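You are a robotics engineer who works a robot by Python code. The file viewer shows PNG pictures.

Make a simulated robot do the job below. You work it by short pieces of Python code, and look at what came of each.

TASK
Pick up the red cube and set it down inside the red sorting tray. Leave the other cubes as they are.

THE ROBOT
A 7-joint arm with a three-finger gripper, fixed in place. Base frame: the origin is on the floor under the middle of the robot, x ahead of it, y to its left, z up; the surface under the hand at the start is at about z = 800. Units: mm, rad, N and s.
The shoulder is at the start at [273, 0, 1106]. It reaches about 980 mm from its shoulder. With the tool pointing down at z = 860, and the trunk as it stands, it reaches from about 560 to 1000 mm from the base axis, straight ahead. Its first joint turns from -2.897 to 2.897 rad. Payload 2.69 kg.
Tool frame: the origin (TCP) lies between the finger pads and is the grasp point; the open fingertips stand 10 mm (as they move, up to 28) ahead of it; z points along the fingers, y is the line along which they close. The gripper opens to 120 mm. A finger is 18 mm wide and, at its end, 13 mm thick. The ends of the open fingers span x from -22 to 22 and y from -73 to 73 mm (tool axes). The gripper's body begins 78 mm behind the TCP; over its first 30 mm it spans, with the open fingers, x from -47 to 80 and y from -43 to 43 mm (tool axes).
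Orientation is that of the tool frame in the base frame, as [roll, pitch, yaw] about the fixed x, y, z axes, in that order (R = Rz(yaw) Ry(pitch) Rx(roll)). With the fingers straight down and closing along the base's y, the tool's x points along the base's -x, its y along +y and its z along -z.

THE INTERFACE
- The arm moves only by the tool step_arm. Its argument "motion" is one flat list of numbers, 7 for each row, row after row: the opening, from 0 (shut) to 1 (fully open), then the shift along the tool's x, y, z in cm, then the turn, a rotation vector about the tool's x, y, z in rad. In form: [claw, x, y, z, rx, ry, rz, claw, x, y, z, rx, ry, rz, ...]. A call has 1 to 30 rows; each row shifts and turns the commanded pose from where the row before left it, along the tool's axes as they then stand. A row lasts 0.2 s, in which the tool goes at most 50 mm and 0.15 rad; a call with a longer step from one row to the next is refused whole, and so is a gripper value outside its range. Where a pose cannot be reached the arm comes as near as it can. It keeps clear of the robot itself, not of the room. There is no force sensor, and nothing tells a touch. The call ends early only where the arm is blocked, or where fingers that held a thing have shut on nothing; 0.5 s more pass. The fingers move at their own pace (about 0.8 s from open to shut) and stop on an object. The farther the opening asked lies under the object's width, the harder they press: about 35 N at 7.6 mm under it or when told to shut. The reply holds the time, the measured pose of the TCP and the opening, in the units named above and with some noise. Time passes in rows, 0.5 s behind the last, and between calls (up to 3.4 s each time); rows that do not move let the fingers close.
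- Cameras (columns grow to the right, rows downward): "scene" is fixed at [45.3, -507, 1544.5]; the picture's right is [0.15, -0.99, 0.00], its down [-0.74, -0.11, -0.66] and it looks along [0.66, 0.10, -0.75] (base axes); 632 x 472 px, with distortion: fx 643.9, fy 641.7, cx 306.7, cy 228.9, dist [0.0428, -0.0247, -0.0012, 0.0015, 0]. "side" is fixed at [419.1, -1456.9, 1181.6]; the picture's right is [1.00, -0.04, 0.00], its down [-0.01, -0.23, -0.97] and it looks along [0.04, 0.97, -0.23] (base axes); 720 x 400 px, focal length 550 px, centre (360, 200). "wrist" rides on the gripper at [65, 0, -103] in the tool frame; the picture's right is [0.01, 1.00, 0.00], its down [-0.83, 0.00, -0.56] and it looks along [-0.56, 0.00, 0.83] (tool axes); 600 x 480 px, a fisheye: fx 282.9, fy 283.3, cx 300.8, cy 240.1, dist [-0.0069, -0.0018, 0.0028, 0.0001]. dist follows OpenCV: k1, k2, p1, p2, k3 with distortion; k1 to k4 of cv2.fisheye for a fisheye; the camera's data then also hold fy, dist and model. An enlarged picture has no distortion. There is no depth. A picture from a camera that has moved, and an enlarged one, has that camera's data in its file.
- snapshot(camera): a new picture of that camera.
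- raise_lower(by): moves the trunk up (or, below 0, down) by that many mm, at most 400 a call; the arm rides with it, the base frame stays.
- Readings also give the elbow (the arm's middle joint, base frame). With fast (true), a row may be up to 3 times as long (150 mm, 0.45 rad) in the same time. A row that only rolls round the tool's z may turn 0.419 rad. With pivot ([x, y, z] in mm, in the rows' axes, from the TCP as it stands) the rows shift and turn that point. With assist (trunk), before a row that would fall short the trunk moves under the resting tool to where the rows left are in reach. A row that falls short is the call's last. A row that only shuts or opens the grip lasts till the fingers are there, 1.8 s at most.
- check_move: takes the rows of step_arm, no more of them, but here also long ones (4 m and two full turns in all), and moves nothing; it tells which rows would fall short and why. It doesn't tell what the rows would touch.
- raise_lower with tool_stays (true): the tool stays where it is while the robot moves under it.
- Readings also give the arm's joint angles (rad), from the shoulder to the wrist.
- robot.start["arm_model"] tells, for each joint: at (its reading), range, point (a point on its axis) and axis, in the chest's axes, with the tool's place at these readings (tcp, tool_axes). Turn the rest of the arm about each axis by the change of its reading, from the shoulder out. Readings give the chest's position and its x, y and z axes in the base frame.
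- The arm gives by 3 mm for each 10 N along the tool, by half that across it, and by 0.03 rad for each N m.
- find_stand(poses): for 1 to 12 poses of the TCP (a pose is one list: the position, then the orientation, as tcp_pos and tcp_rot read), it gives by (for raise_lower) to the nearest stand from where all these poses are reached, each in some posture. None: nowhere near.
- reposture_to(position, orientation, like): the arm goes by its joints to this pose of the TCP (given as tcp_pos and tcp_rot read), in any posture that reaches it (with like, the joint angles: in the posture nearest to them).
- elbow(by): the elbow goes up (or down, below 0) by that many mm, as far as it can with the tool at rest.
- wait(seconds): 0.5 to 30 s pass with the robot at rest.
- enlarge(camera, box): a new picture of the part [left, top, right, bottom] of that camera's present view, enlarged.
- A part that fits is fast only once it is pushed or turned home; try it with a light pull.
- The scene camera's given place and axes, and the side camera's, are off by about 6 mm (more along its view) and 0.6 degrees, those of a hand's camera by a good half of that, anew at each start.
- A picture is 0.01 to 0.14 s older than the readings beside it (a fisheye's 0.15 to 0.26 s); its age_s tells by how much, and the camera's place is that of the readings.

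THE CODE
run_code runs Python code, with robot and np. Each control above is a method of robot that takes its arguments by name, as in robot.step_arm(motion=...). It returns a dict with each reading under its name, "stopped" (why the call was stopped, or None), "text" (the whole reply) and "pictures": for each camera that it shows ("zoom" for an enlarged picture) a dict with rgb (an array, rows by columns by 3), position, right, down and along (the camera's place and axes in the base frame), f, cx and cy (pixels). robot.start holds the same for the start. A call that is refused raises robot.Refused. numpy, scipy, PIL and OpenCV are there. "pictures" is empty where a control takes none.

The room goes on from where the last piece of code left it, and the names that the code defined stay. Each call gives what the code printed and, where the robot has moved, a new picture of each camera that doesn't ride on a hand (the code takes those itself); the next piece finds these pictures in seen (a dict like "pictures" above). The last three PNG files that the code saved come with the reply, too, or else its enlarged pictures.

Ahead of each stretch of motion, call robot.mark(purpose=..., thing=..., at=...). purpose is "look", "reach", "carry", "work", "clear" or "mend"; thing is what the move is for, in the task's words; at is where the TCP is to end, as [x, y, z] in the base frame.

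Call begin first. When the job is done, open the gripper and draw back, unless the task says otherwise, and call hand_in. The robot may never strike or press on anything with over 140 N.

Request:
begin()

```text
The code runs in /workdir/runs/start0.
time_s: 0.0
tcp_pos: [679.2, -182.8, 1103.5]
tcp_rot: [3.141, -0.002, -3.141]
opening: 120.2
joint angles: [0.532, 0.223, 0.127, 1.868, -0.033, 1.052, -0.391]
elbow: [379.8, -57.6, 1480.5]
trunk travel left (down, up): [-403.0, 183.0]
chest position: [275.5, 0.4, 1104.0]
chest axes: [[1.0, 0.0002, -0.0008], [-0.0002, 1.0, 0.0001], [0.0008, -0.0001, 1.0]]
at 0 s; pictures: scene, side
```

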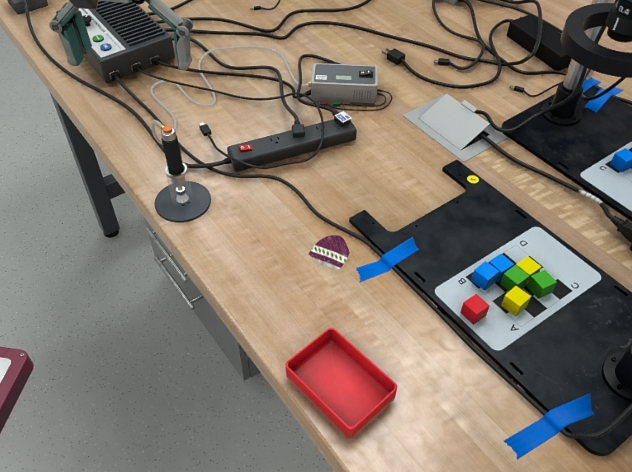

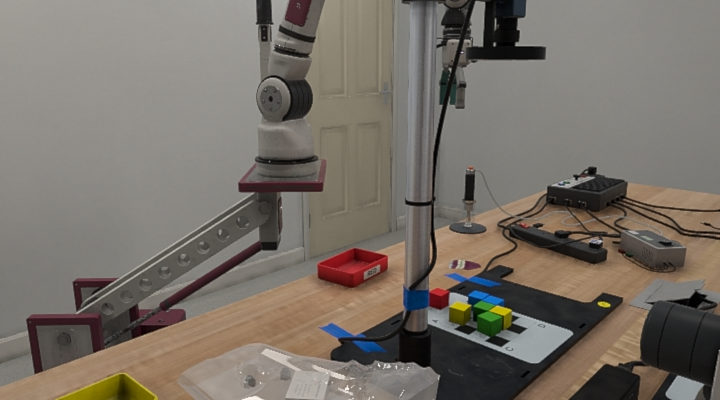

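```python
from PIL import Image
print({k:v for k,v in robot.start.items() if k not in('pictures',)})
for k,p in robot.start['pictures'].items():
    print(k,{a:b for a,b in p.items() if a!='rgb'})
z1=robot.enlarge(camera='scene',box=[420,220,610,360])['pictures']
z2=robot.enlarge(camera='side',box=[400,265,560,355])['pictures']
w=robot.snapshot(camera='wrist')['pictures']
for n,z in (('z1',z1),('z2',z2),('w',w)):
    for k,p in z.items():
        print(k,p['rgb'].shape,{a:b for a,b in p.items() if a!='rgb'})
        Image.fromarray(p['rgb']).save(n+'.png')
```

```text
{'stopped': None, 'text': 'time_s: 0.0\ntcp_pos: [679.2, -182.8, 1103.5]\ntcp_rot: [3.141, -0.002, -3.141]\nopening: 120.2\njoint angles: [0.532, 0.223, 0.127, 1.868, -0.033, 1.052, -0.391]\nelbow: [379.8, -57.6, 1480.5]\ntrunk travel left (down, up): [-403.0, 183.0]\nchest position: [275.5, 0.4, 1104.0]\nchest axes: [[1.0, 0.0002, -0.0008], [-0.0002, 1.0, 0.0001], [0.0008, -0.0001, 1.0]]', 'time_s': 0.0, 'tcp_pos': [679.2, -182.8, 1103.5], 'tcp_rot': [3.141, -0.002, -3.141], 'opening': 120.2, 'joint angles': [0.532, 0.223, 0.127, 1.868, -0.033, 1.052, -0.391], 'elbow': [379.8, -57.6, 1480.5], 'trunk travel left (down, up)': [-403.0, 183.0], 'chest position': [275.5, 0.4, 1104.0], 'chest axes': [[1.0, 0.0002, -0.0008], [-0.0002, 1.0, 0.0001], [0.0008, -0.0001, 1.0]], 'arm_model': {'at': [0.53163, 0.22375, 0.12741, 1.86785, -0.03246, 1.05208, -0.39148], 'range': [[-2.86234, 2.86234], [-1.46608, 2.05949], [-2.56563, 2.56563], [0.03491, 2.56563], [-2.86234, 2.86234], [-2.00713, 2.00713], [-3.00197, 3.00197]], 'point': [[-0.8, 0.1, -156.3], [-0.9, 0.1, 1.5], [21.5, -13.1, 116.2], [108.4, -58.6, 375.5], [214.9, -103.9, 353.9], [404.9, -182.2, 236.8], [404.9, -182.2, 166.8]], 'axis': [[0.0008, -0.0001, -1.0], [0.5069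, 0.862, 0.0003], [0.1904, -0.1123, 0.9753], [0.3959, 0.9178, 0.0284], [0.8032, -0.3312, -0.4951], [0.3813, 0.9245, 0.0002], [0.0008, -0.0001, -1.0]], 'slides': [False, False, False, False, False, False, False], 'tcp': [405.1, -182.2, 1.4], 'tool_axes': [[-1.0, -0.0003, -0.0008], [-0.0003, 1.0, -0.0001], [0.0008, -0.0001, -1.0]]}}
scene {'position': array([  45.3, -507. , 1544.5]), 'right': array([ 0.1535, -0.9881,  0.    ]), 'down': array([-0.7387, -0.1148, -0.6642]), 'along': array([ 0.6563,  0.102 , -0.7476]), 'f': 643.9, 'cx': 306.7, 'cy': 228.9, 'fy': 641.7, 'dist': array([ 0.0428, -0.0247, -0.0012,  0.0015,  0.    ]), 'model': 'radial', 'age_s': 0.12}
wrist {'position': array([ 616.5, -180.9, 1206. ]), 'right': array([-6.3e-03,  1.0e+00, -5.0e-04]), 'down': array([0.8314, 0.0055, 0.5556]), 'along': array([ 0.5556,  0.0031, -0.8314]), 'f': 282.9, 'cx': 300.8, 'cy': 240.1, 'fy': 283.3, 'dist': array([-0.0069, -0.0018,  0.0028,  0.0001]), 'model': 'fisheye', 'age_s': 0.26}
side {'position': array([  419.1, -1456.9,  1181.6]), 'right': array([ 0.9992, -0.0391,  0.    ]), 'down': array([-0.009 , -0.2308, -0.973 ]), 'along': array([ 0.0381,  0.9722, -0.231 ]), 'f': 549.5, 'cx': 360.0, 'cy': 200.0, 'age_s': 0.102}
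zoom (472, 632, 3) {'position': array([  45.3, -507. , 1544.5]), 'right': array([ 0.1535, -0.9881,  0.    ]), 'down': array([-0.7387, -0.1148, -0.6642]), 'along': array([ 0.6563,  0.102 , -0.7476]), 'f': 2170.4, 'cx': -380.3, 'cy': 29.9, 'age_s': 0.12}
zoom (400, 720, 3) {'position': array([  419.1, -1456.9,  1181.6]), 'right': array([ 0.9992, -0.0391,  0.    ]), 'down': array([-0.009 , -0.2308, -0.973 ]), 'along': array([ 0.0381,  0.9722, -0.231 ]), 'f': 2442.2, 'cx': -173.3, 'cy': -288.9, 'age_s': 0.102}
wrist (480, 600, 3) {'position': array([ 616.5, -180.9, 1206. ]), 'right': array([-6.3e-03,  1.0e+00, -5.0e-04]), 'down': array([0.8314, 0.0055, 0.5556]), 'along': array([ 0.5556,  0.0031, -0.8314]), 'f': 282.9, 'cx': 300.8, 'cy': 240.1, 'fy': 283.3, 'dist': array([-0.0069, -0.0018,  0.0028,  0.0001]), 'model': 'fisheye', 'age_s': 0.26}
at 0 s; pictures: z1.png, z2.png, w.png
```

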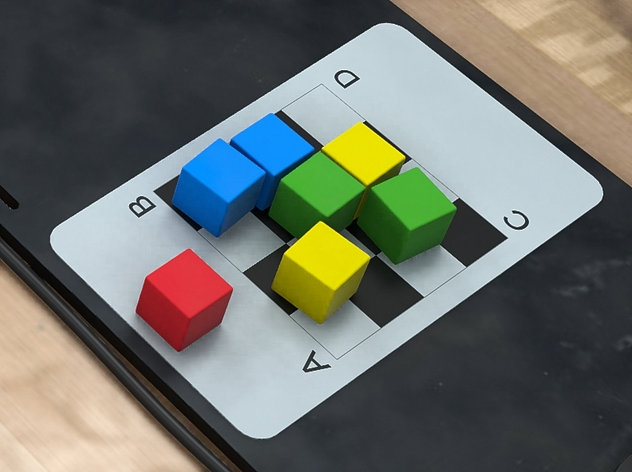

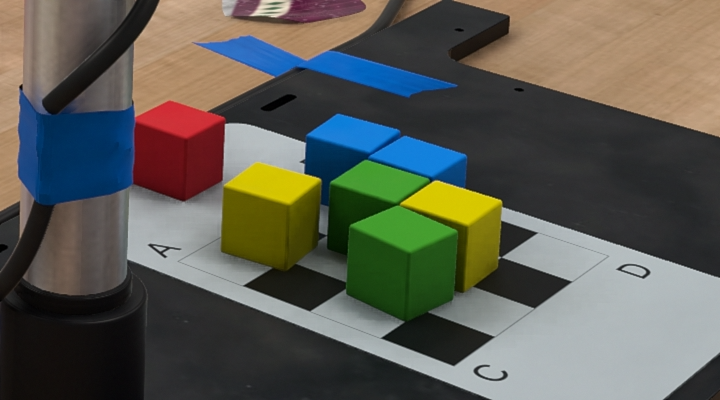

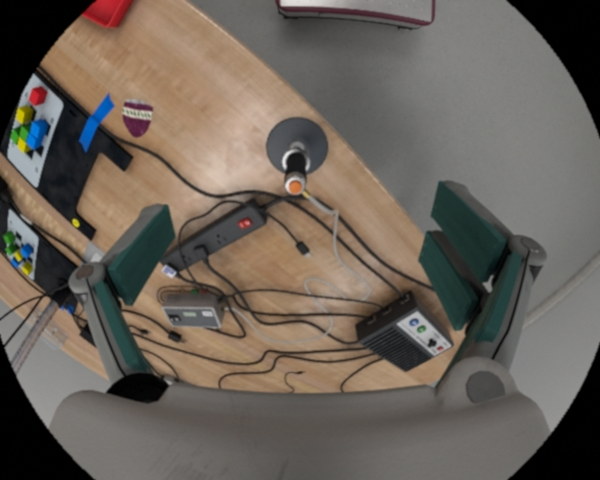

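```python
def zoom(cam,box,name):
    p=robot.enlarge(camera=cam,box=box)['pictures']['zoom']
    Image.fromarray(p['rgb']).save(name+'.png'); return p
Z1=z1['zoom'];Z2=z2['zoom'];W0=w['wrist']
T1=zoom('scene',[262,320,422,440],'t1')
T2=zoom('side',[300,230,420,297],'t2')
S3=zoom('side',[330,0,650,180],'s3')
```

```text
at 0 s; pictures: t1.png, t2.png, s3.png
```

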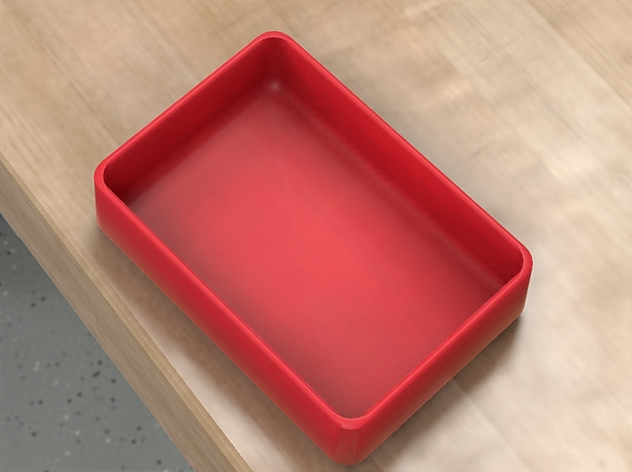

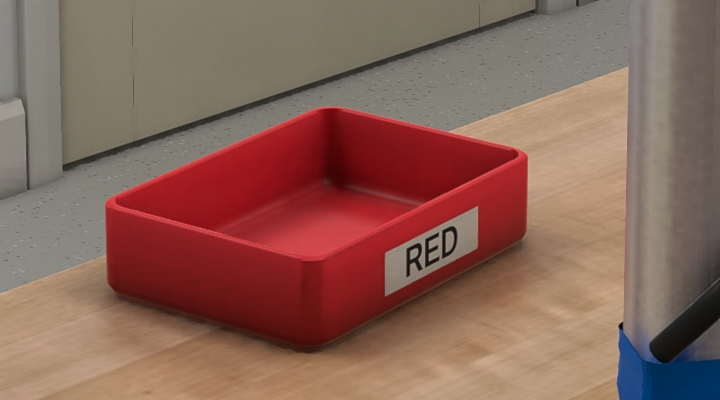

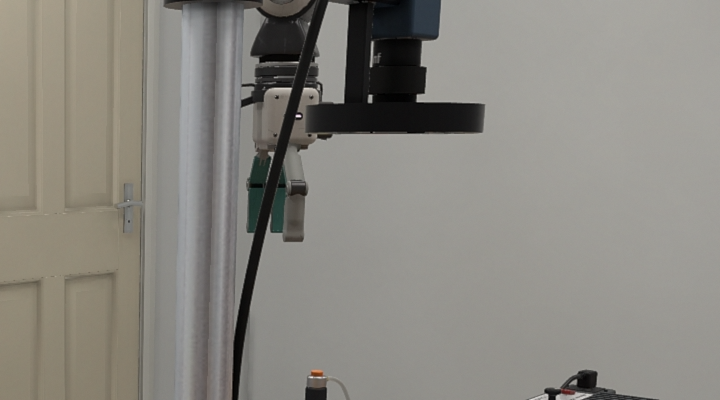

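```python
C1=zoom('scene',[435,265,541,345],'c1')
C2=zoom('side',[400,270,520,337],'c2')
S4=zoom('scene',[432,300,632,450],'s4')
```

```text
at 0 s; pictures: c1.png, c2.png, s4.png
```

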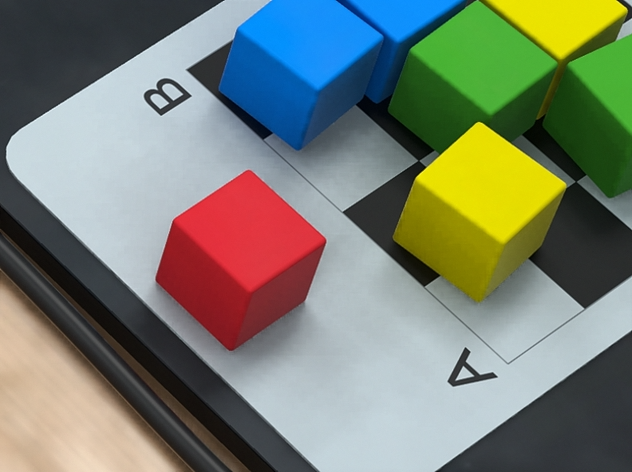

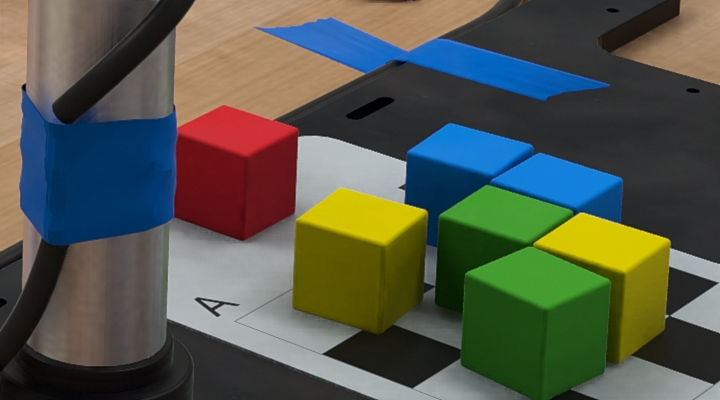

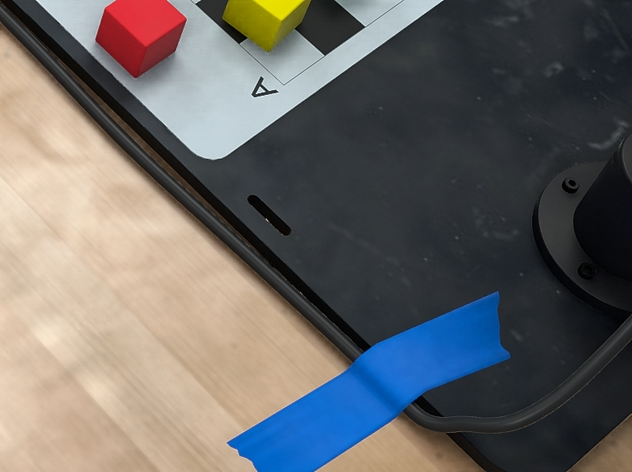

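```python
import cv2
np.set_printoptions(precision=2,suppress=True)
def ray(p,u,v):
    K=np.array([[p['f'],0,p['cx']],[0,p.get('fy',p['f']),p['cy']],[0,0,1]])
    pt=np.array([[[u,v]]],float)
    m=p.get('model')
    if m=='fisheye': x,y=cv2.fisheye.undistortPoints(pt,K,np.array(p['dist']))[0,0]
    elif m=='radial': x,y=cv2.undistortPoints(pt,K,np.array(p['dist']))[0,0]
    else: x,y=(u-K[0,2])/K[0,0],(v-K[1,2])/K[1,1]
    d=x*np.array(p['right'])+y*np.array(p['down'])+np.array(p['along'])
    return np.array(p['position'],float),d/np.linalg.norm(d)
def proj(p,X):
    X=np.atleast_2d(X).astype(float)-p['position']
    c=np.stack([X@p['right'],X@p['down'],X@p['along']],1)
    K=np.array([[p['f'],0,p['cx']],[0,p.get('fy',p['f']),p['cy']],[0,0,1]])
    m=p.get('model')
    if m=='fisheye': return cv2.fisheye.projectPoints(c[None],np.zeros(3),np.zeros(3),K,np.array(p['dist']))[0][0]
    return cv2.projectPoints(c,np.zeros(3),np.zeros(3),K,np.array(p['dist']) if m else np.zeros(5))[0][:,0]
def tri(*rs):
    A=np.zeros((3,3));b=np.zeros(3)
    for o,d in rs:
        M=np.eye(3)-np.outer(d,d);A+=M;b+=M@o
    X=np.linalg.solve(A,b)
    return X,[round(np.linalg.norm(np.cross(X-o,d)),1) for o,d in rs]
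def onz(r,z):
    o,d=r;return o+d*(z-o[2])/d[2]
SC=robot.start['pictures']['scene'];SD=robot.start['pictures']['side']
print('cube')
for a,b in [((249,169),(299,127)),((326,240),(247,156)),((174,219),(225,104)),((305,301),(244,240))]:
    print(tri(ray(C1,*a),ray(C2,*b)))
print('yellow')
for a,b in [((480,121),(428,210)),((567,186),(384,246)),((503,245),(295,220)),((416,178),(341,186))]:
    print(tri(ray(C1,*a),ray(C2,*b)))
print('A corner',tri(ray(C1,508,363),ray(C2,235,321)))
print('tray')
for a,b in [((273,33),(524,152)),((530,258),(316,261)),((348,424),(108,202)),((97,175),(328,108))]:
    print(tri(ray(T1,*a),ray(T2,*b)))
R1=zoom('scene',[512,0,632,90],'r1')
R2=zoom('side',[440,0,570,72],'r2')
R3=zoom('wrist',[0,150,200,400],'r3')
```

```text
cube
(array([ 589.22, -653.35,  839.01]), [np.float64(3.9), np.float64(3.9)])
(array([ 572.32, -670.22,  838.41]), [np.float64(3.8), np.float64(3.8)])
(array([ 572.59, -636.3 ,  838.81]), [np.float64(3.8), np.float64(3.8)])
(array([ 572.08, -670.31,  814.83]), [np.float64(4.1), np.float64(4.1)])
yellow
(array([ 611.11, -706.45,  838.93]), [np.float64(3.7), np.float64(3.7)])
(array([ 595.89, -725.15,  838.22]), [np.float64(3.7), np.float64(3.7)])
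(array([ 577.08, -709.63,  838.31]), [np.float64(3.8), np.float64(3.8)])
(array([ 592.5 , -691.03,  838.87]), [np.float64(3.8), np.float64(3.8)])
A corner (array([ 561.88, -715.46,  814.43]), [np.float64(3.7), np.float64(3.7)])
tray
(array([ 506.89, -467.19,  835.21]), [np.float64(4.0), np.float64(4.0)])
(array([ 438.41, -556.01,  833.84]), [np.float64(3.6), np.float64(3.6)])
(array([ 375.88, -506.2 ,  834.91]), [np.float64(3.8), np.float64(3.8)])
(array([ 445.89, -418.93,  834.97]), [np.float64(3.8), np.float64(3.8)])
at 0 s; pictures: r1.png, r2.png, r3.png
```

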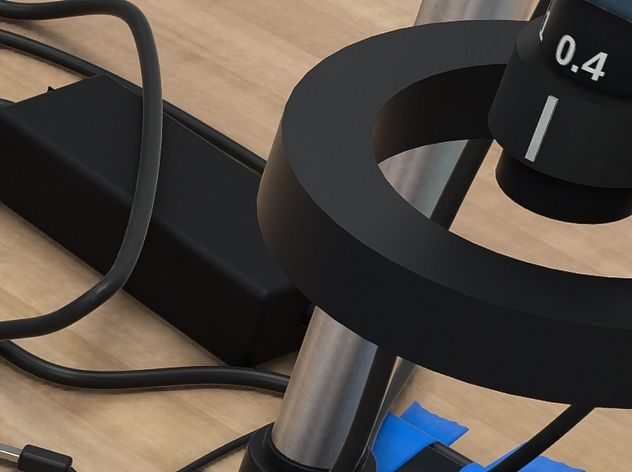

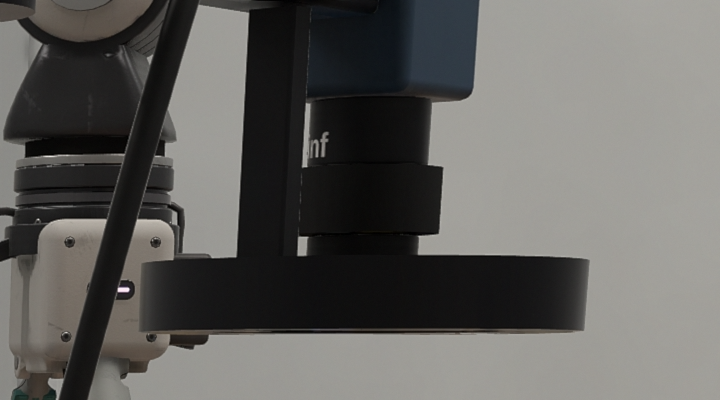

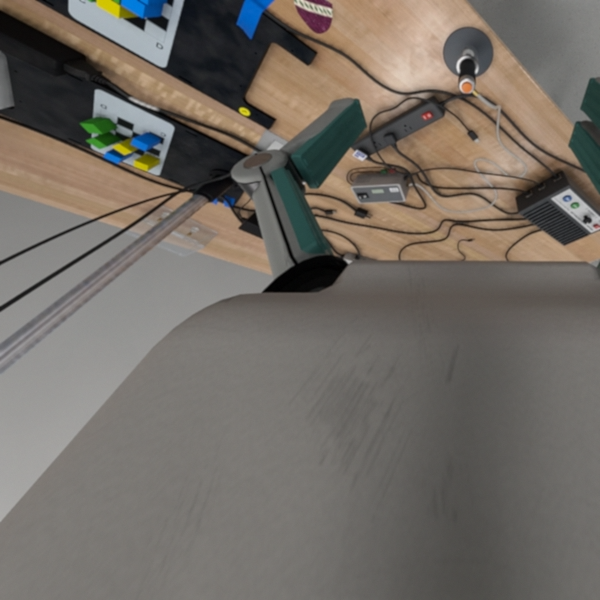

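```python
from scipy.optimize import least_squares
top=[(283,130),(300,85),(340,50),(400,29),(480,20),(300,190),(350,240),(420,280),(500,307),(600,322)]
def res(q):
    cx,cy,z,r=q;out=[]
    for u,v in top:
        P=onz(ray(R1,u,v),z);out.append(np.hypot(P[0]-cx,P[1]-cy)-r)
    for u,v in [(141,262),(589,261)]:
        o,d=ray(R2,u,v);d2=d[:2]/np.linalg.norm(d[:2]);c=np.array([cx,cy])-o[:2]
        out.append(abs(d2[0]*c[1]-d2[1]*c[0])-r)
        t=c@d2/np.linalg.norm(d[:2]);out.append(o[2]+t*d[2]-z)
    return out
s=least_squares(res,[620,-720,1200,55]);print('ring',s.x,s.fun)
print('pole foot', onz(ray(SD,414,362),812), onz(ray(S4,533,225),812), onz(ray(S4,600,305),812), onz(ray(S4,590,163),815))
W1=zoom('wrist',[0,60,100,160],'w1')
W2=zoom('wrist',[70,0,150,60],'w2')
S5=zoom('side',[0,0,400,400],'s5')
print({a:b for a,b in W1.items() if a!='rgb'})
```

```text
ring [ 636.63 -717.69 1206.54   51.76] [-0.51 -0.99 -0.52 -0.41 -0.24  0.9   1.52  1.56  0.79 -0.98 -2.44  3.77
  1.33  3.02]
pole foot [ 514.48 -814.33  812.  ] [ 506.22 -811.11  812.  ] [ 473.97 -832.01  812.  ] [ 537.42 -837.12  815.  ]
{'position': array([ 616.5, -180.9, 1206. ]), 'right': array([-0.01,  1.  , -0.  ]), 'down': array([0.83, 0.01, 0.56]), 'along': array([ 0.56,  0.  , -0.83]), 'f': 335.6, 'cx': 719.6, 'cy': 719.6, 'age_s': 0.26}
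at 0 s; pictures: w1.png, w2.png, s5.png
```

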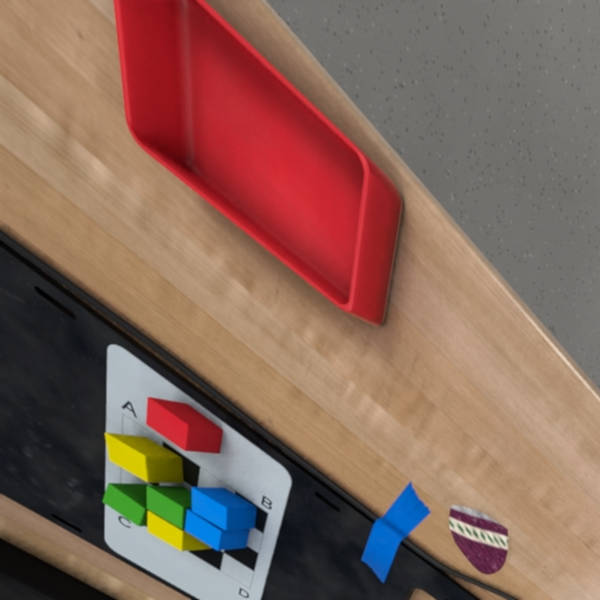

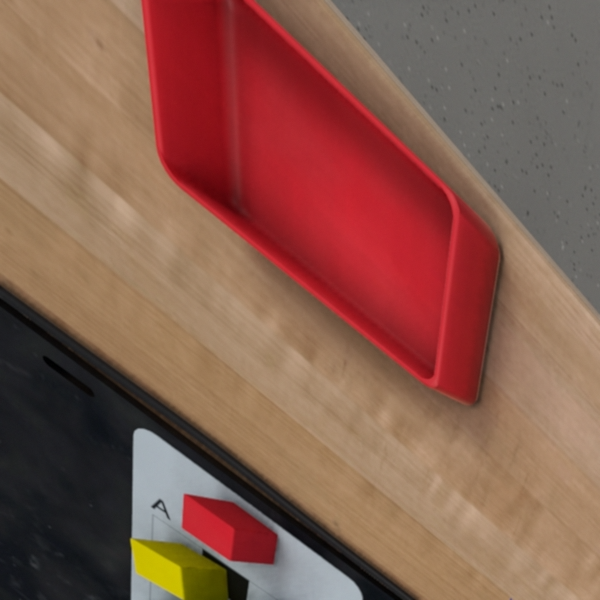

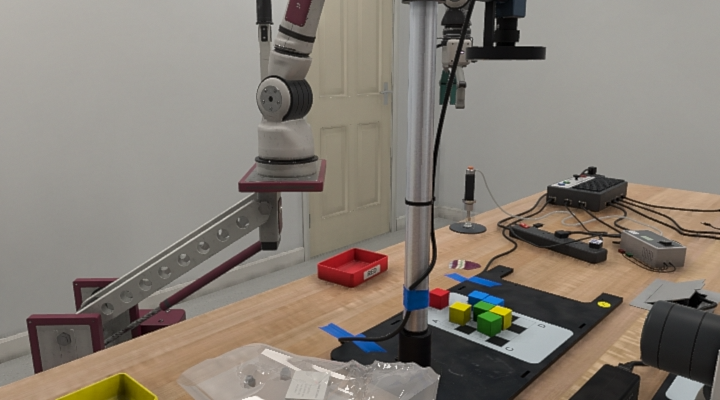

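```python
from scipy.spatial.transform import Rotation as Rot, Slerp
print('probe top',tri(ray(SC,168,129),ray(SD,470,168),ray(W0,295,186)))
print('cube via wrist', [tri(ray(C1,*a),ray(W2,*b))[0] for a,b in [((249,169),(234,530)),((326,240),(184,494)),((174,219),(276,533))]])
print(proj(W2,[[589.2,-653.3,839],[572.3,-670.2,839],[555.6,-653.3,839],[572.6,-636.3,839],[572.6,-636.3,814.5],[589.2,-653.3,814.5]]))
for n,uv in dict(blue1=(222,167),blue2=(273,142),green1=(323,183),yel2=(363,150),green2=(413,198),yel1=(327,254),red=(189,282)).items():
    print(n,onz(ray(Z1,*uv),836))
def Rdown(yaw_y_deg):
    a=np.radians(yaw_y_deg);y=np.array([np.cos(a),np.sin(a),0]);z=np.array([0,0,-1.]);return np.stack([np.cross(y,z),y,z],1)
def bez(P,t):
    P=[np.array(p,float) for p in P]
    while len(P)>1:P=[(1-t)*a+t*b for a,b in zip(P[:-1],P[1:])]
    return P[0]
def ease(n,ramp=0.3):
    t=(np.arange(n)+.5)/n
    v=np.minimum(1,np.minimum(t,1-t)/ramp);v=np.sin(v*np.pi/2)
    return np.cumsum(v)/v.sum()
def path(ctrl,R0,R1,g0,g1,n,ramp=0.3):
    ts=np.linspace(0,1,400);pts=np.array([bez(ctrl,t) for t in ts])
    s=np.r_[0,np.cumsum(np.linalg.norm(np.diff(pts,axis=0),axis=1))]
    sl=Slerp([0,1],Rot.from_matrix([R0,R1]));out=[]
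    for e in ease(n,ramp):
        e=min(e,1.0)
        out.append((bez(ctrl,np.interp(e*s[-1],s,ts)),sl(e).as_matrix(),g0+(g1-g0)*e))
    return out
def rows(p,R,poses):
    m=[]
    for q,Q,g in poses:
        m.append([g,*(R.T@(q-p)/10),*Rot.from_matrix(R.T@Q).as_rotvec()]);p,R=q,Q
    return np.array(m)
cp=np.array(robot.start['tcp_pos']);cR=Rot.from_euler('xyz',robot.start['tcp_rot']).as_matrix()
RG=Rdown(45)
PRE=np.array([556,-637,888.])
ps1=path([cp,[625,-370,1050],[520,-560,930],PRE],cR,RG,1,0.5,16)
m1=rows(cp,cR,ps1);print(m1)
for q,Q,g in ps1:
    wc=q+[0,0,235];h=np.hypot(wc[0]-637,wc[1]+718)-54
    print(q,round(h),round(np.hypot(h,max(0,1186-wc[2]))))
ps2=path([PRE,[572,-653,875],[572,-653,843]],RG,RG,.5,.5,6)
print(robot.check_move(motion=rows(cp,cR,ps1+ps2).ravel().tolist())['text'])
e=Rot.from_matrix(RG).as_euler('xyz').tolist()
print(robot.find_stand(poses=[[572,-653,843]+e,[578,-660,840]+e,[572,-653,880]+e,[442,-487,835]+e])['text'])
```

```text
probe top (array([ 726.08, -192.93,  952.16]), [np.float64(7.9), np.float64(4.3), np.float64(7.4)])
cube via wrist [array([ 577.06, -646.6 ,  831.81]), array([ 559.08, -663.06,  832.72]), array([ 575.22, -634.14,  815.46])]
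[[212.17 563.6 ]
 [163.92 531.22]
 [165.23 497.43]
 [215.3  532.23]
 [261.54 537.94]
 [257.23 567.08]]
blue1 [ 630.58 -668.03  836.  ]
blue2 [ 647.28 -689.45  836.  ]
green1 [ 628.48 -708.8   836.  ]
yel2 [ 648.69 -726.27  836.  ]
green2 [ 626.25 -744.68  836.  ]
yel1 [ 592.23 -708.27  836.  ]
red [ 569.97 -653.48  836.  ]
[[ 0.99  0.18 -0.63  0.18 -0.   -0.    0.01]
 [ 0.97  0.53 -1.82  0.55 -0.   -0.    0.03]
 [ 0.95  0.78 -2.8   0.92 -0.   -0.    0.05]
 [ 0.91  0.87 -3.49  1.24 -0.   -0.    0.06]
 [ 0.87  0.79 -3.82  1.46 -0.   -0.    0.06]
 [ 0.83  0.59 -3.83  1.56 -0.   -0.    0.06]
 [ 0.79  0.36 -3.83  1.65 -0.   -0.    0.06]
 [ 0.75  0.11 -3.81  1.73 -0.   -0.    0.06]
 [ 0.71 -0.16 -3.77  1.8  -0.   -0.    0.06]
 [ 0.67 -0.47 -3.71  1.87 -0.   -0.    0.06]
 [ 0.63 -0.82 -3.61  1.94 -0.   -0.    0.06]
 [ 0.59 -1.24 -3.43  2.   -0.   -0.    0.06]
 [ 0.55 -1.62 -2.89  1.88 -0.   -0.    0.06]
 [ 0.53 -1.76 -1.97  1.51 -0.   -0.    0.05]
 [ 0.51 -1.43 -0.96  0.94 -0.   -0.    0.03]
 [ 0.5  -0.56 -0.24  0.31 -0.   -0.    0.01]]
[ 677.36 -189.1  1101.68] 476 476
[ 671.86 -207.21 1096.16] 458 458
[ 662.94 -234.92 1087.  ] 430 430
[ 651.27 -268.99 1074.61] 395 395
[ 638.05 -305.65 1060.02] 358 358
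[ 624.49 -341.99 1044.4 ] 322 322
[ 610.9  -377.92 1027.9 ] 287 287
[ 597.49 -413.56 1010.62] 253 253
[ 584.56 -449.01  992.59] 220 220
[ 572.46 -484.38  973.86] 188 188
[ 561.73 -519.82  954.44] 158 158
[ 553.29 -555.32  934.46] 129 130
[ 548.94 -588.14  915.68] 103 109
[ 549.7  -614.59  900.54] 81 96
[ 553.69 -631.39  891.09] 66 89
[ 556. -637.  888.] 61 87
every row is in reach
by: None
at 0 s; pictures: scene, side
```

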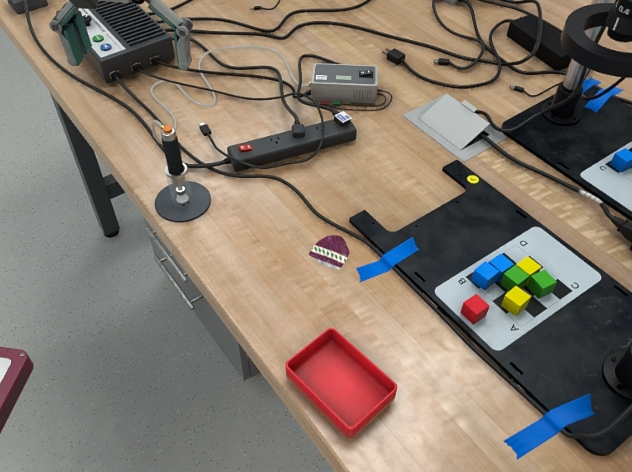

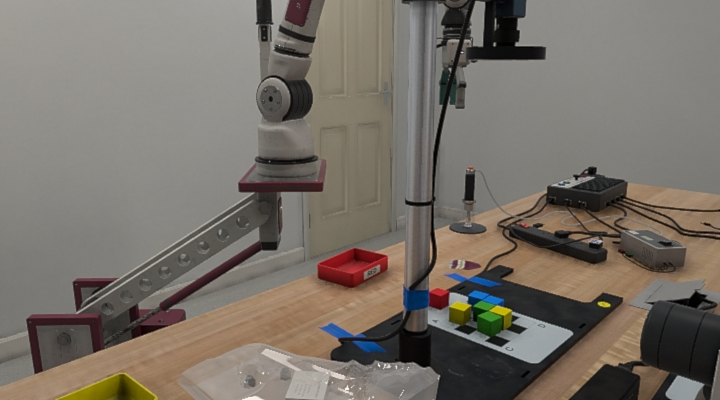

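```python
for lean in (0,4,6,8):
    RL=RG@Rot.from_rotvec([0,-np.radians(lean),0]).as_matrix()
    e=Rot.from_matrix(RL).as_euler('xyz').tolist()
    print(lean,RL[:,2])
    for P in ([572,-653,843],[580,-662,838],[572,-653,885],[442,-487,835]):
        print('  ',P,robot.find_stand(poses=[P+e])['text'],'|',robot.check_move(motion=rows(cp,cR,[(np.array(P,float),RL,.5)]).ravel().tolist())['text'])
```

```text
0 [ 0.  0. -1.]
   [572, -653, 843] by: -100.0 | every row is in reach
   [580, -662, 838] by: None | every row is in reach
   [572, -653, 885] by: None | every row is in reach
   [442, -487, 835] by: 0.0 | every row is in reach
4 [ 0.05 -0.05 -1.  ]
   [572, -653, 843] by: -100.0 | every row is in reach
   [580, -662, 838] by: -100.0 | every row is in reach
   [572, -653, 885] by: -100.0 | every row is in reach
   [442, -487, 835] by: 0.0 | every row is in reach
6 [ 0.07 -0.07 -0.99]
   [572, -653, 843] by: -100.0 | every row is in reach
   [580, -662, 838] by: -100.0 | every row is in reach
   [572, -653, 885] by: -100.0 | every row is in reach
   [442, -487, 835] by: 0.0 | every row is in reach
8 [ 0.1  -0.1  -0.99]
   [572, -653, 843] by: -100.0 | every row is in reach
   [580, -662, 838] by: -100.0 | every row is in reach
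   [572, -653, 885] by: -100.0 | every row is in reach
   [442, -487, 835] by: 0.0 | every row is in reach
at 0 s; pictures: scene, side
```

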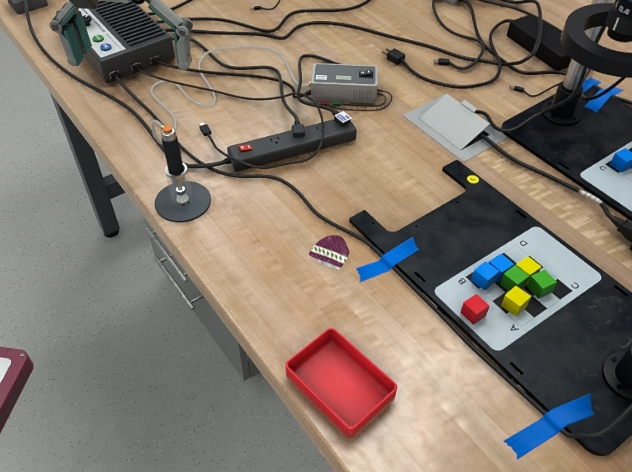

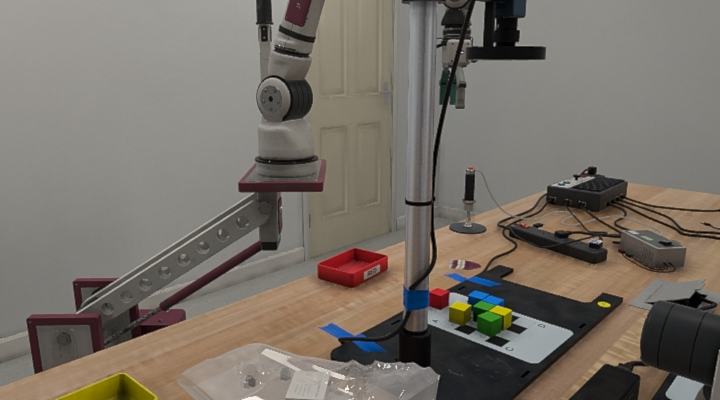

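```python
LEAN=Rot.from_rotvec([0,-np.radians(6),0]).as_matrix()
RL=RG@LEAN
PRE=np.array([560,-637,892.])
ps1=path([cp,[625,-370,1050],[535,-560,945],PRE],cR,RL,1,0.5,16)
m1=rows(cp,cR,ps1)
print(np.linalg.norm(m1[:,1:4],axis=1).max())
ck=robot.check_move(motion=m1.ravel().tolist())['text'];print(ck)
if 'every row is in reach' in ck:
    robot.mark(purpose='reach',thing='red cube',at=[571,-652,843])
    r=robot.step_arm(motion=m1.ravel().tolist());print(r['text'],r['stopped'])
    cp,cR=ps1[-1][0],ps1[-1][1]
    WA=robot.snapshot(camera='wrist')['pictures']['wrist'];Image.fromarray(WA['rgb']).save('wa.png')
    u,v=proj(WA,[572,-653,826])[0];print(u,v)
    WZ=zoom('wrist',[int(u-90),int(v-90),int(u+90),int(v+90)],'wz')
    SZ=zoom('side',[360,220,560,332],'sz')
```

```text
4.150119082795764
every row is in reach
time_s: 4.6
tcp_pos: [560.4, -636.5, 893.3]
tcp_rot: [-3.14, 0.107, 2.356]
opening: 59.4
joint angles: [1.093, 1.03, -0.14, 1.086, 0.195, 0.937, -0.48]
elbow: [428.8, -321.0, 1276.7]
joints allow a turn about the tool's z of: [3.84, -2.967]
trunk travel left (down, up): [-403.0, 183.0]
chest position: [273.2, -2.2, 1103.0]
chest axes: [[1.0, 0.0, -0.0008], [0.0, 1.0, 0.0011], [0.0008, -0.0011, 1.0]] None
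296.22747590976945 191.77070941202246
at 5 s; pictures: scene, side, wa.png, wz.png, sz.png
```

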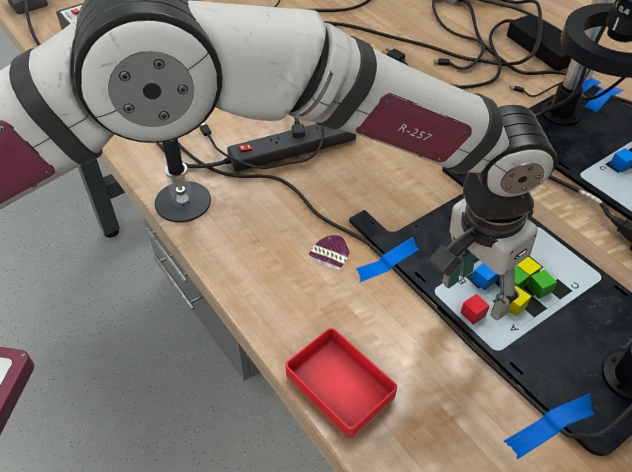

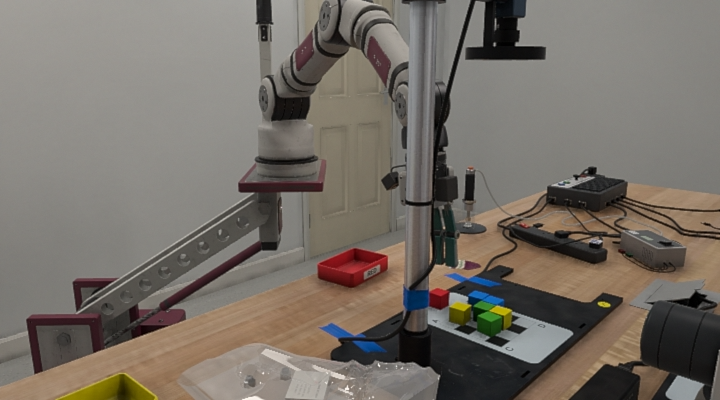

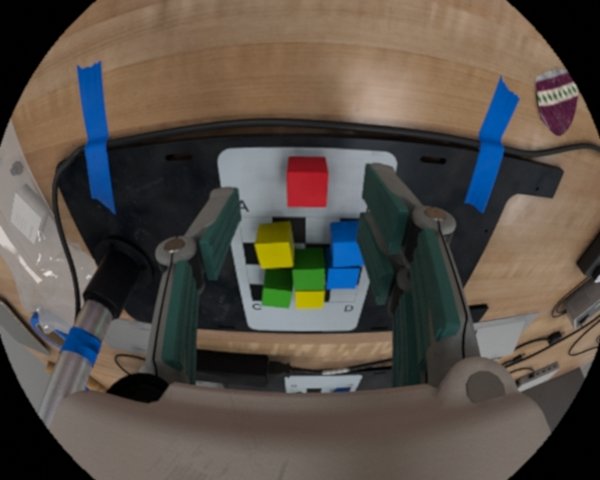

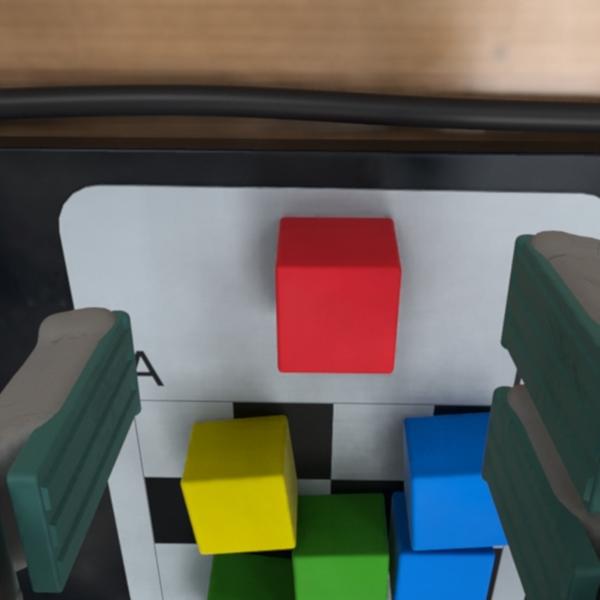

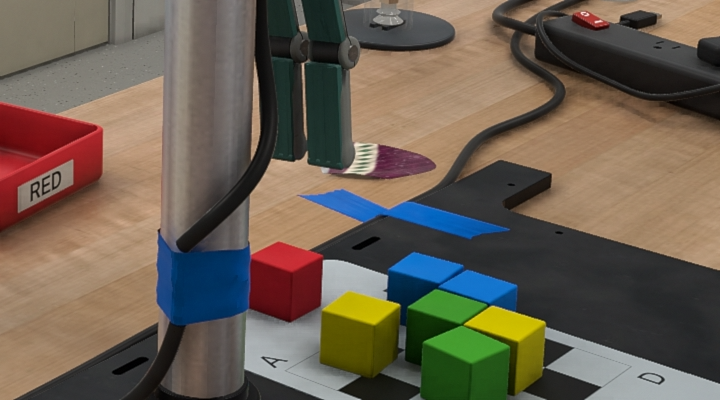

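```python
tp=np.array(r['tcp_pos']);tR=Rot.from_euler('xyz',r['tcp_rot']).as_matrix()
def corners(c,yaw,s):
    y=np.array([np.cos(yaw),np.sin(yaw),0]);x=np.array([-np.sin(yaw),np.cos(yaw),0]);z=np.array([0,0,1.])
    return lambda a,b,d: c+s/2*(a*x+b*y+d*z)
obs=[((1,-1,-1),(279.5,217)),((1,1,-1),(393.5,218)),((1,-1,1),(275.5,265.5)),((1,1,1),(401.5,267)),((-1,-1,1),(278,372.5)),((-1,1,1),(394.5,374))]
for S in (24,24.5,25,25.4):
    f=lambda q:np.concatenate([proj(WZ,corners(q[:3],q[3],S)(*k))[0]-uv for k,uv in obs])
    s=least_squares(f,[572,-653,825,.78]);print(S,s.x[:3],np.degrees(s.x[3]),np.abs(s.fun).max())
print('wrist+scene', tri(ray(WZ,394.5,374),ray(C1,249,169)),tri(ray(WZ,278,372.5),ray(C1,327,240)))
print('wrist+side', tri(ray(WZ,394.5,374),ray(C2,299,127)),tri(ray(WZ,278,372.5),ray(C2,247,156)))
print('wrist+wrist0', tri(ray(WZ,394.5,374),ray(W2,231,561)),tri(ray(WZ,275.5,265.5),ray(W2,184,493.5)))
# fingertip model check
for ext in (24,26,28):
    P=[tp+tR@np.array(a) for a in ([9,-29.7,ext],[-9,-29.7,ext],[22,29.7,ext],[4,29.7,ext],[-4,29.7,ext],[-22,29.7,ext])]
    print(ext,proj(WZ,P).round().tolist(),proj(SZ,P).round().tolist())
F1=zoom('side',[410,245,530,312],'f1')
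F2=zoom('scene',[430,250,536,330],'f2')
print(proj(F1,P).round().tolist(),proj(F2,P).round().tolist())
```

```text
24 [ 568.93 -639.93  832.15] 44.80818561491923 1.4807860729897016
24.5 [ 570.22 -641.1   828.86] 44.80818570066698 1.4807861528668127
25 [ 571.52 -642.28  825.56] 44.808185675710725 1.4807861258191508
25.4 [ 572.56 -643.22  822.93] 44.8081856617135 1.4807861143362686
wrist+scene (array([ 613.11, -659.7 ,  798.31]), [np.float64(2.5), np.float64(2.5)]) (array([ 583.24, -674.07,  814.26]), [np.float64(2.4), np.float64(2.4)])
wrist+side (array([ 592.69, -643.26,  836.23]), [np.float64(2.0), np.float64(2.0)]) (array([ 574.83, -661.5 ,  836.04]), [np.float64(2.5), np.float64(2.5)])
wrist+wrist0 (array([ 588.32, -641.41,  838.17]), [np.float64(1.1), np.float64(1.1)]) (array([ 553.58, -642.2 ,  837.09]), [np.float64(0.4), np.float64(0.4)])
24 [[140.0, 318.0], [152.0, 412.0], [509.0, 242.0], [495.0, 346.0], [489.0, 388.0], [478.0, 474.0]] [[195.0, 199.0], [229.0, 205.0], [251.0, 160.0], [283.0, 166.0], [298.0, 168.0], [331.0, 173.0]]
26 [[142.0, 313.0], [154.0, 406.0], [506.0, 238.0], [493.0, 341.0], [487.0, 383.0], [476.0, 468.0]] [[196.0, 203.0], [229.0, 209.0], [251.0, 164.0], [284.0, 170.0], [298.0, 172.0], [332.0, 178.0]]
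28 [[145.0, 308.0], [156.0, 401.0], [504.0, 234.0], [491.0, 336.0], [485.0, 378.0], [474.0, 462.0]] [[196.0, 207.0], [229.0, 214.0], [252.0, 169.0], [284.0, 174.0], [298.0, 176.0], [332.0, 182.0]]
[[26.0, 197.0], [82.0, 208.0], [119.0, 133.0], [173.0, 141.0], [197.0, 145.0], [253.0, 155.0]] [[306.0, 372.0], [366.0, 326.0], [67.0, 224.0], [126.0, 181.0], [152.0, 162.0], [211.0, 119.0]]
at 5 s; pictures: f1.png, f2.png
```

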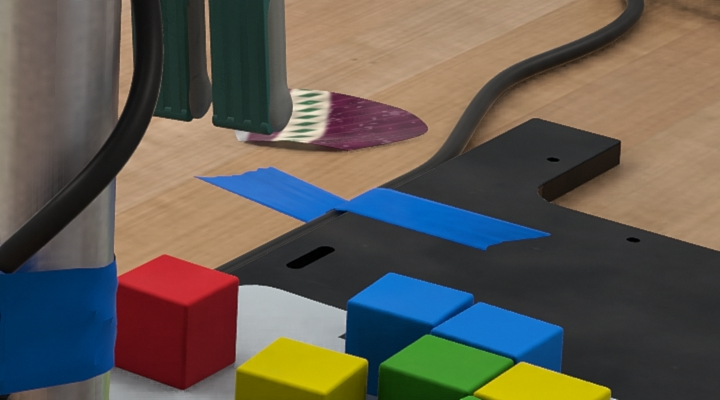

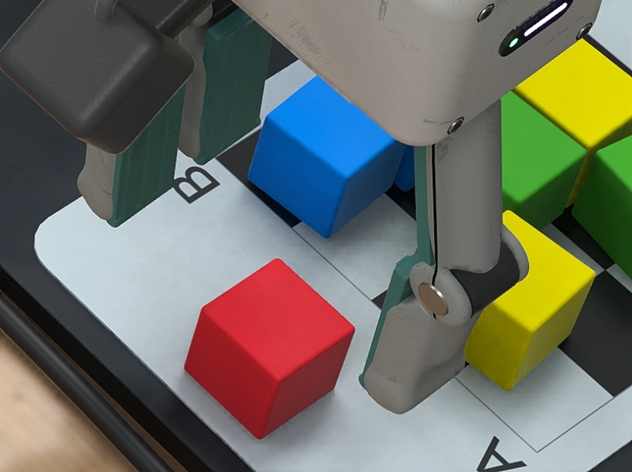

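```python
def adj(p,e,Rt=None):
    q=dict(p);t=e[:3];w=e[3:]
    if Rt is not None:t=Rt@t;w=Rt@w
    D=Rot.from_rotvec(w).as_matrix()
    q['position']=p['position']+t
    for k in('right','down','along'):q[k]=D@p[k]
    return q
R0=Rot.from_euler('xyz',robot.start['tcp_rot']).as_matrix()
cams={'C1':(C1,0,None),'F2':(F2,0,None),'T1':(T1,0,None),'Z1':(Z1,0,None),'C2':(C2,1,None),'F1':(F1,1,None),'T2':(T2,1,None),'Z2':(Z2,1,None),'WZ':(WZ,2,tR),'W2':(W2,2,R0)}
cube_obs=[('WZ',k,uv) for k,uv in obs]+[
 ('C1',(-1,1,1),(249,168)),('C1',(-1,-1,1),(327,240)),('C1',(1,-1,1),(251,292)),('C1',(1,1,1),(173,219)),('C1',(1,1,-1),(155,279)),('C1',(1,-1,-1),(231,352)),('C1',(-1,-1,-1),(305,301)),
 ('C2',(-1,1,1),(299,127)),('C2',(-1,-1,1),(247,156)),('C2',(1,1,1),(225,104)),('C2',(-1,-1,-1),(244,241)),('C2',(-1,1,-1),(295,211)),
 ('W2',(1,-1,1),(184,493.5)),('W2',(-1,-1,1),(182.5,528)),('W2',(-1,1,1),(231,561)),('W2',(-1,1,-1),(274,564)),('W2',(1,1,-1),(278,534))]
fin_obs=[('WZ',(9,-1),(129,311)),('WZ',(-9,-1),(141,410)),('WZ',(22,1),(516,235)),('WZ',(4,1),(501,344)),('WZ',(-4,1),(495,387)),('WZ',(-22,1),(482,475)),
 ('F1',(-22,1),(269,135)),('F1',(-4,1),(212,126)),('F1',(4,1),(190,121)),
 ('F2',(22,1),(114,228)),('F2',(-4,1),(201,166)),('F2',(9,-1),(359,379))]
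free=[[('C1',(508,363)),('C2',(235,321))],
 [('C1',(344,211)),('WZ',(333.5,403.5))],[('C1',(425,287)),('WZ',(233.5,402))],
 [('Z1',(322,84)),('Z2',(609,257))],[('Z1',(507,238)),('Z2',(455,365))],
 [('T1',(273,34)),('T2',(522,151)),('W2',(436,383))],[('T1',(529,258)),('T2',(316,260)),('W2',(164,166))],[('T1',(348,423)),('T2',(110,202))],[('T1',(99,175)),('T2',(328,108)),('W2',(453,196))]]
f0=[tri(*[ray(cams[c][0],*uv) for c,uv in o])[0] for o in free]
def BA(q):
    E=q[:18].reshape(3,6);c=q[18:21];yaw,S,h,ext=q[21:25];X=q[25:].reshape(-1,3)
    cam={k:adj(p,E[i],Rt) for k,(p,i,Rt) in cams.items()};sg=lambda k:5 if k=='W2' else 3 if k[0]=='T' else 1.5
    o=[E[0,:3]/4.5,E[0,3:]/.007,E[1,:3]/4.5,E[1,3:]/.007,E[2,:3]/2.5,E[2,3:]/.004]
    cf=corners(c,yaw,S)
    for k,a,uv in cube_obs:o.append((proj(cam[k],cf(*a))[0]-uv)/sg(k))
    for k,(x,sy),uv in fin_obs:o.append((proj(cam[k],tp+tR@np.array([x,sy*h,ext]))[0]-uv)/3)
    for Xi,ob in zip(X,free):
        for k,uv in ob:o.append((proj(cam[k],Xi)[0]-uv)/sg(k))
    return np.concatenate(o)
q0=np.r_[np.zeros(18),571,-642,825,.78,25,31,26,np.ravel(f0)]
s=least_squares(BA,q0,x_scale='jac');q=s.x
sd=np.sqrt(np.diag(np.linalg.inv(s.jac.T@s.jac)))
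E=q[:18].reshape(3,6);print(E[:,:3],np.degrees(E[:,3:]))
print('cube',q[18:21],sd[18:21],np.degrees(q[21]),'S,h,ext',q[22:25],sd[22:25]);print(q[25:].reshape(-1,3));print(np.sqrt(np.mean(s.fun**2)),np.abs(s.fun).max())
X=q[25:].reshape(-1,3);print('tray',X[5:].mean(0),np.degrees(np.arctan2(*(X[5]-X[6]+X[8]-X[7])[1::-1])))
print('tray bottom',tri(ray(adj(T1,E[0]),521,313),ray(adj(T2,E[1]),312,349)),'floor corner',tri(ray(adj(T1,E[0]),275,86),ray(adj(T1,E[0]),275,86)) if 0 else '')
o,d=ray(adj(T2,E[1]),328,184);t=(X[8][1]-4-o[1])/d[1];print('inner floor far corner',o+t*d)
```

```text
[[-1.91  4.81  4.64]
 [-1.82 -0.98  2.81]
 [-2.72  0.95  2.03]] [[ 0.22 -0.1   0.4 ]
 [-0.12  0.05  0.18]
 [ 0.28  0.14 -0.11]]
cube [ 572.82 -643.27  825.2 ] [0.34 0.31 2.38] 44.941012244757886 S,h,ext [24.52 30.15 22.25] [0.14 0.26 2.35]
[[ 562.69 -705.92  812.53]
 [ 599.77 -670.02  812.78]
 [ 581.38 -688.21  812.3 ]
 [ 709.06 -707.52  812.21]
 [ 635.45 -779.48  812.36]
 [ 505.68 -456.06  833.59]
 [ 436.67 -546.53  833.22]
 [ 374.39 -496.99  833.54]
 [ 444.1  -408.87  833.69]]
0.46090222197147446 1.2257302204597382
tray [ 440.21 -477.11  833.51] 52.16220859108061
tray bottom (array([ 434.66, -546.66,  803.99]), [np.float64(1.1), np.float64(1.1)]) floor corner 
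inner floor far corner [ 443.98 -412.87  808.13]
at 5 s; pictures: none, as the robot has not moved
```

```python
off=tp-cp
G=np.array([571.4,-641.9,845.]);Gc=G-off
ps=path([cp,[Gc[0],Gc[1],876],Gc],cR,RL,.5,.5,5,ramp=.45)+[(Gc,RL,.5),(Gc,RL,0.)]
m=rows(cp,cR,ps);print(m)
robot.mark(purpose='reach',thing='red cube',at=G.tolist())
r=robot.step_arm(motion=m.ravel().tolist());print(r['text'],r['stopped'])
cp,cR=Gc,RL;rG=r
WG=robot.snapshot(camera='wrist')['pictures']['wrist'];Image.fromarray(WG['rgb']).save('wg.png')
G1=zoom('side',[410,260,530,327],'g1')
G2=zoom('scene',[425,260,531,340],'g2')
```

```text
[[ 0.5  -0.22  0.09  0.45  0.    0.    0.  ]
 [ 0.5  -0.36  0.17  1.22  0.   -0.   -0.  ]
 [ 0.5  -0.14  0.1   1.47  0.    0.    0.  ]
 [ 0.5   0.04  0.03  1.28 -0.   -0.    0.  ]
 [ 0.5   0.05  0.    0.51  0.   -0.   -0.  ]
 [ 0.5   0.    0.    0.    0.    0.   -0.  ]
 [ 0.    0.    0.    0.    0.    0.    0.  ]]
time_s: 6.6
tcp_pos: [571.8, -643.7, 846.4]
tcp_rot: [-3.139, 0.105, 2.355]
opening: 25.3
joint angles: [1.087, 1.133, -0.134, 1.018, 0.199, 0.904, -0.468]
elbow: [439.7, -332.2, 1235.8]
joints allow a turn about the tool's z of: [3.84, -2.967]
trunk travel left (down, up): [-403.0, 183.0]
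chest position: [273.2, -2.2, 1103.0]
chest axes: [[1.0, 0.0, -0.0008], [0.0, 1.0, 0.0011], [0.0008, -0.0011, 1.0]] None
at 7 s; pictures: scene, side, wg.png, g1.png, g2.png
```

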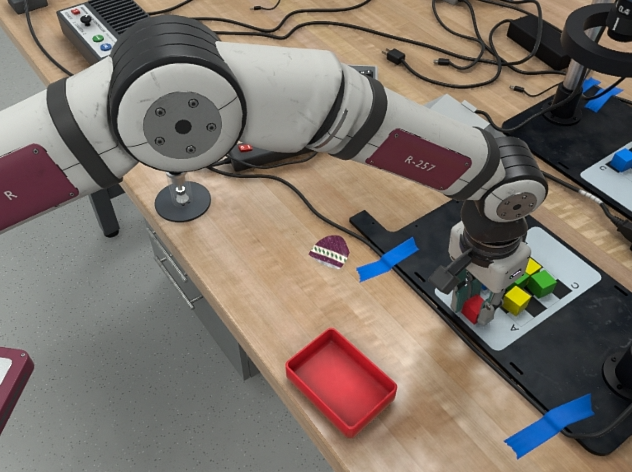

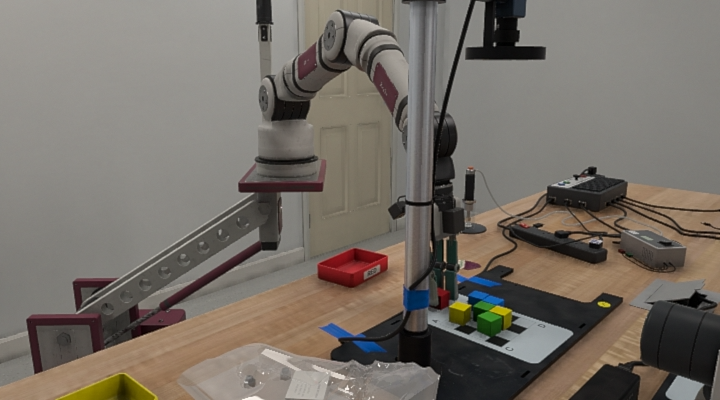

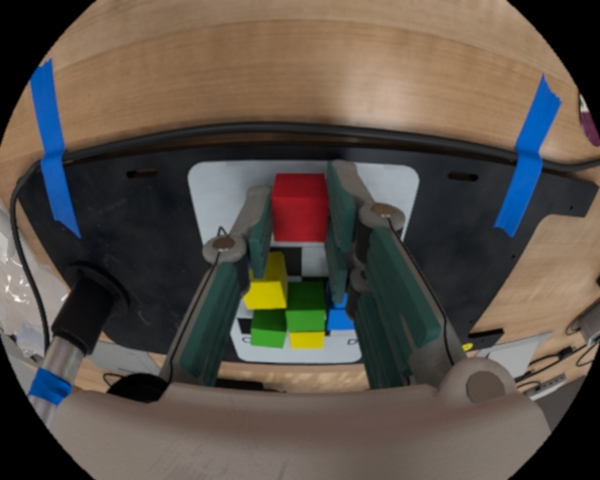

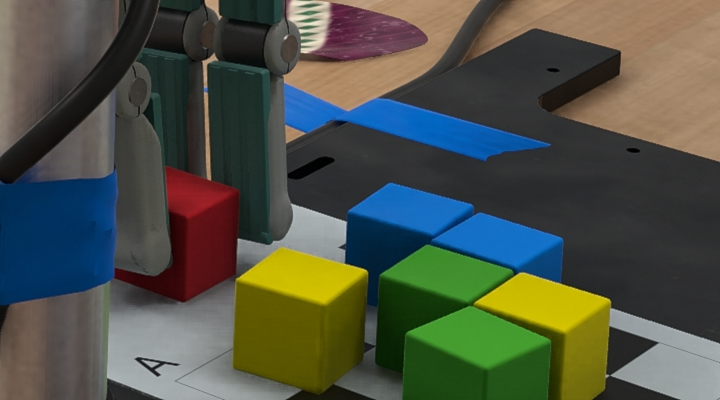

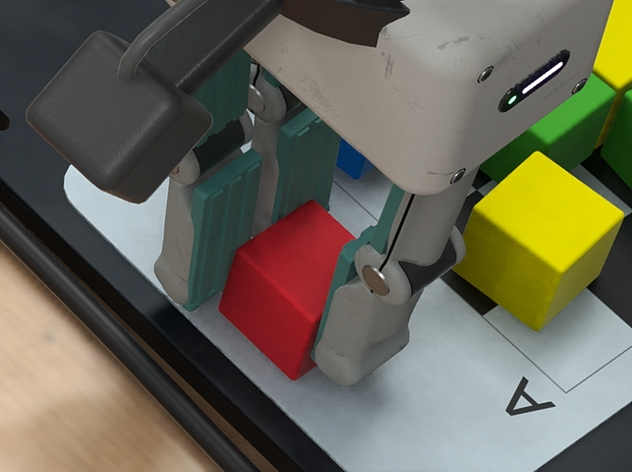

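```python
K1=zoom('scene',[280,320,386,400],'k1')
K2=zoom('side',[295,232,415,299],'k2')
K3=zoom('scene',[300,220,420,310],'k3')
for n,p in (('k1',K1),('k2',K2)):
    a=p['rgb'].astype(float);g=np.clip(a[...,0]*.5+a[...,1]*1.6+a[...,2]*.4-40,0,255).astype(np.uint8)
    g=cv2.createCLAHE(3,(6,6)).apply(g);im=cv2.cvtColor(g,cv2.COLOR_GRAY2RGB)
    c=X[5:].mean(0);a_=np.radians(52.2);L=np.array([np.cos(a_),np.sin(a_),0]);Wd=np.array([-L[1],L[0],0])
    Image.fromarray(im).resize((im.shape[1]*3//2,im.shape[0]*3//2),Image.LANCZOS).save(n+'.png')
print([((x-c)@L,(x-c)@Wd) for x in X[5:]])
```

```text
[(np.float64(56.76616343179732), np.float64(-38.82843826222114)), (np.float64(-57.01779022400212), np.float64(-39.75123073947298)), (np.float64(-56.05564044331634), np.float64(39.82581223417066)), (np.float64(56.30726723552127), np.float64(38.75385676752347))]
at 7 s; pictures: k3.png, k1.png, k2.png
```

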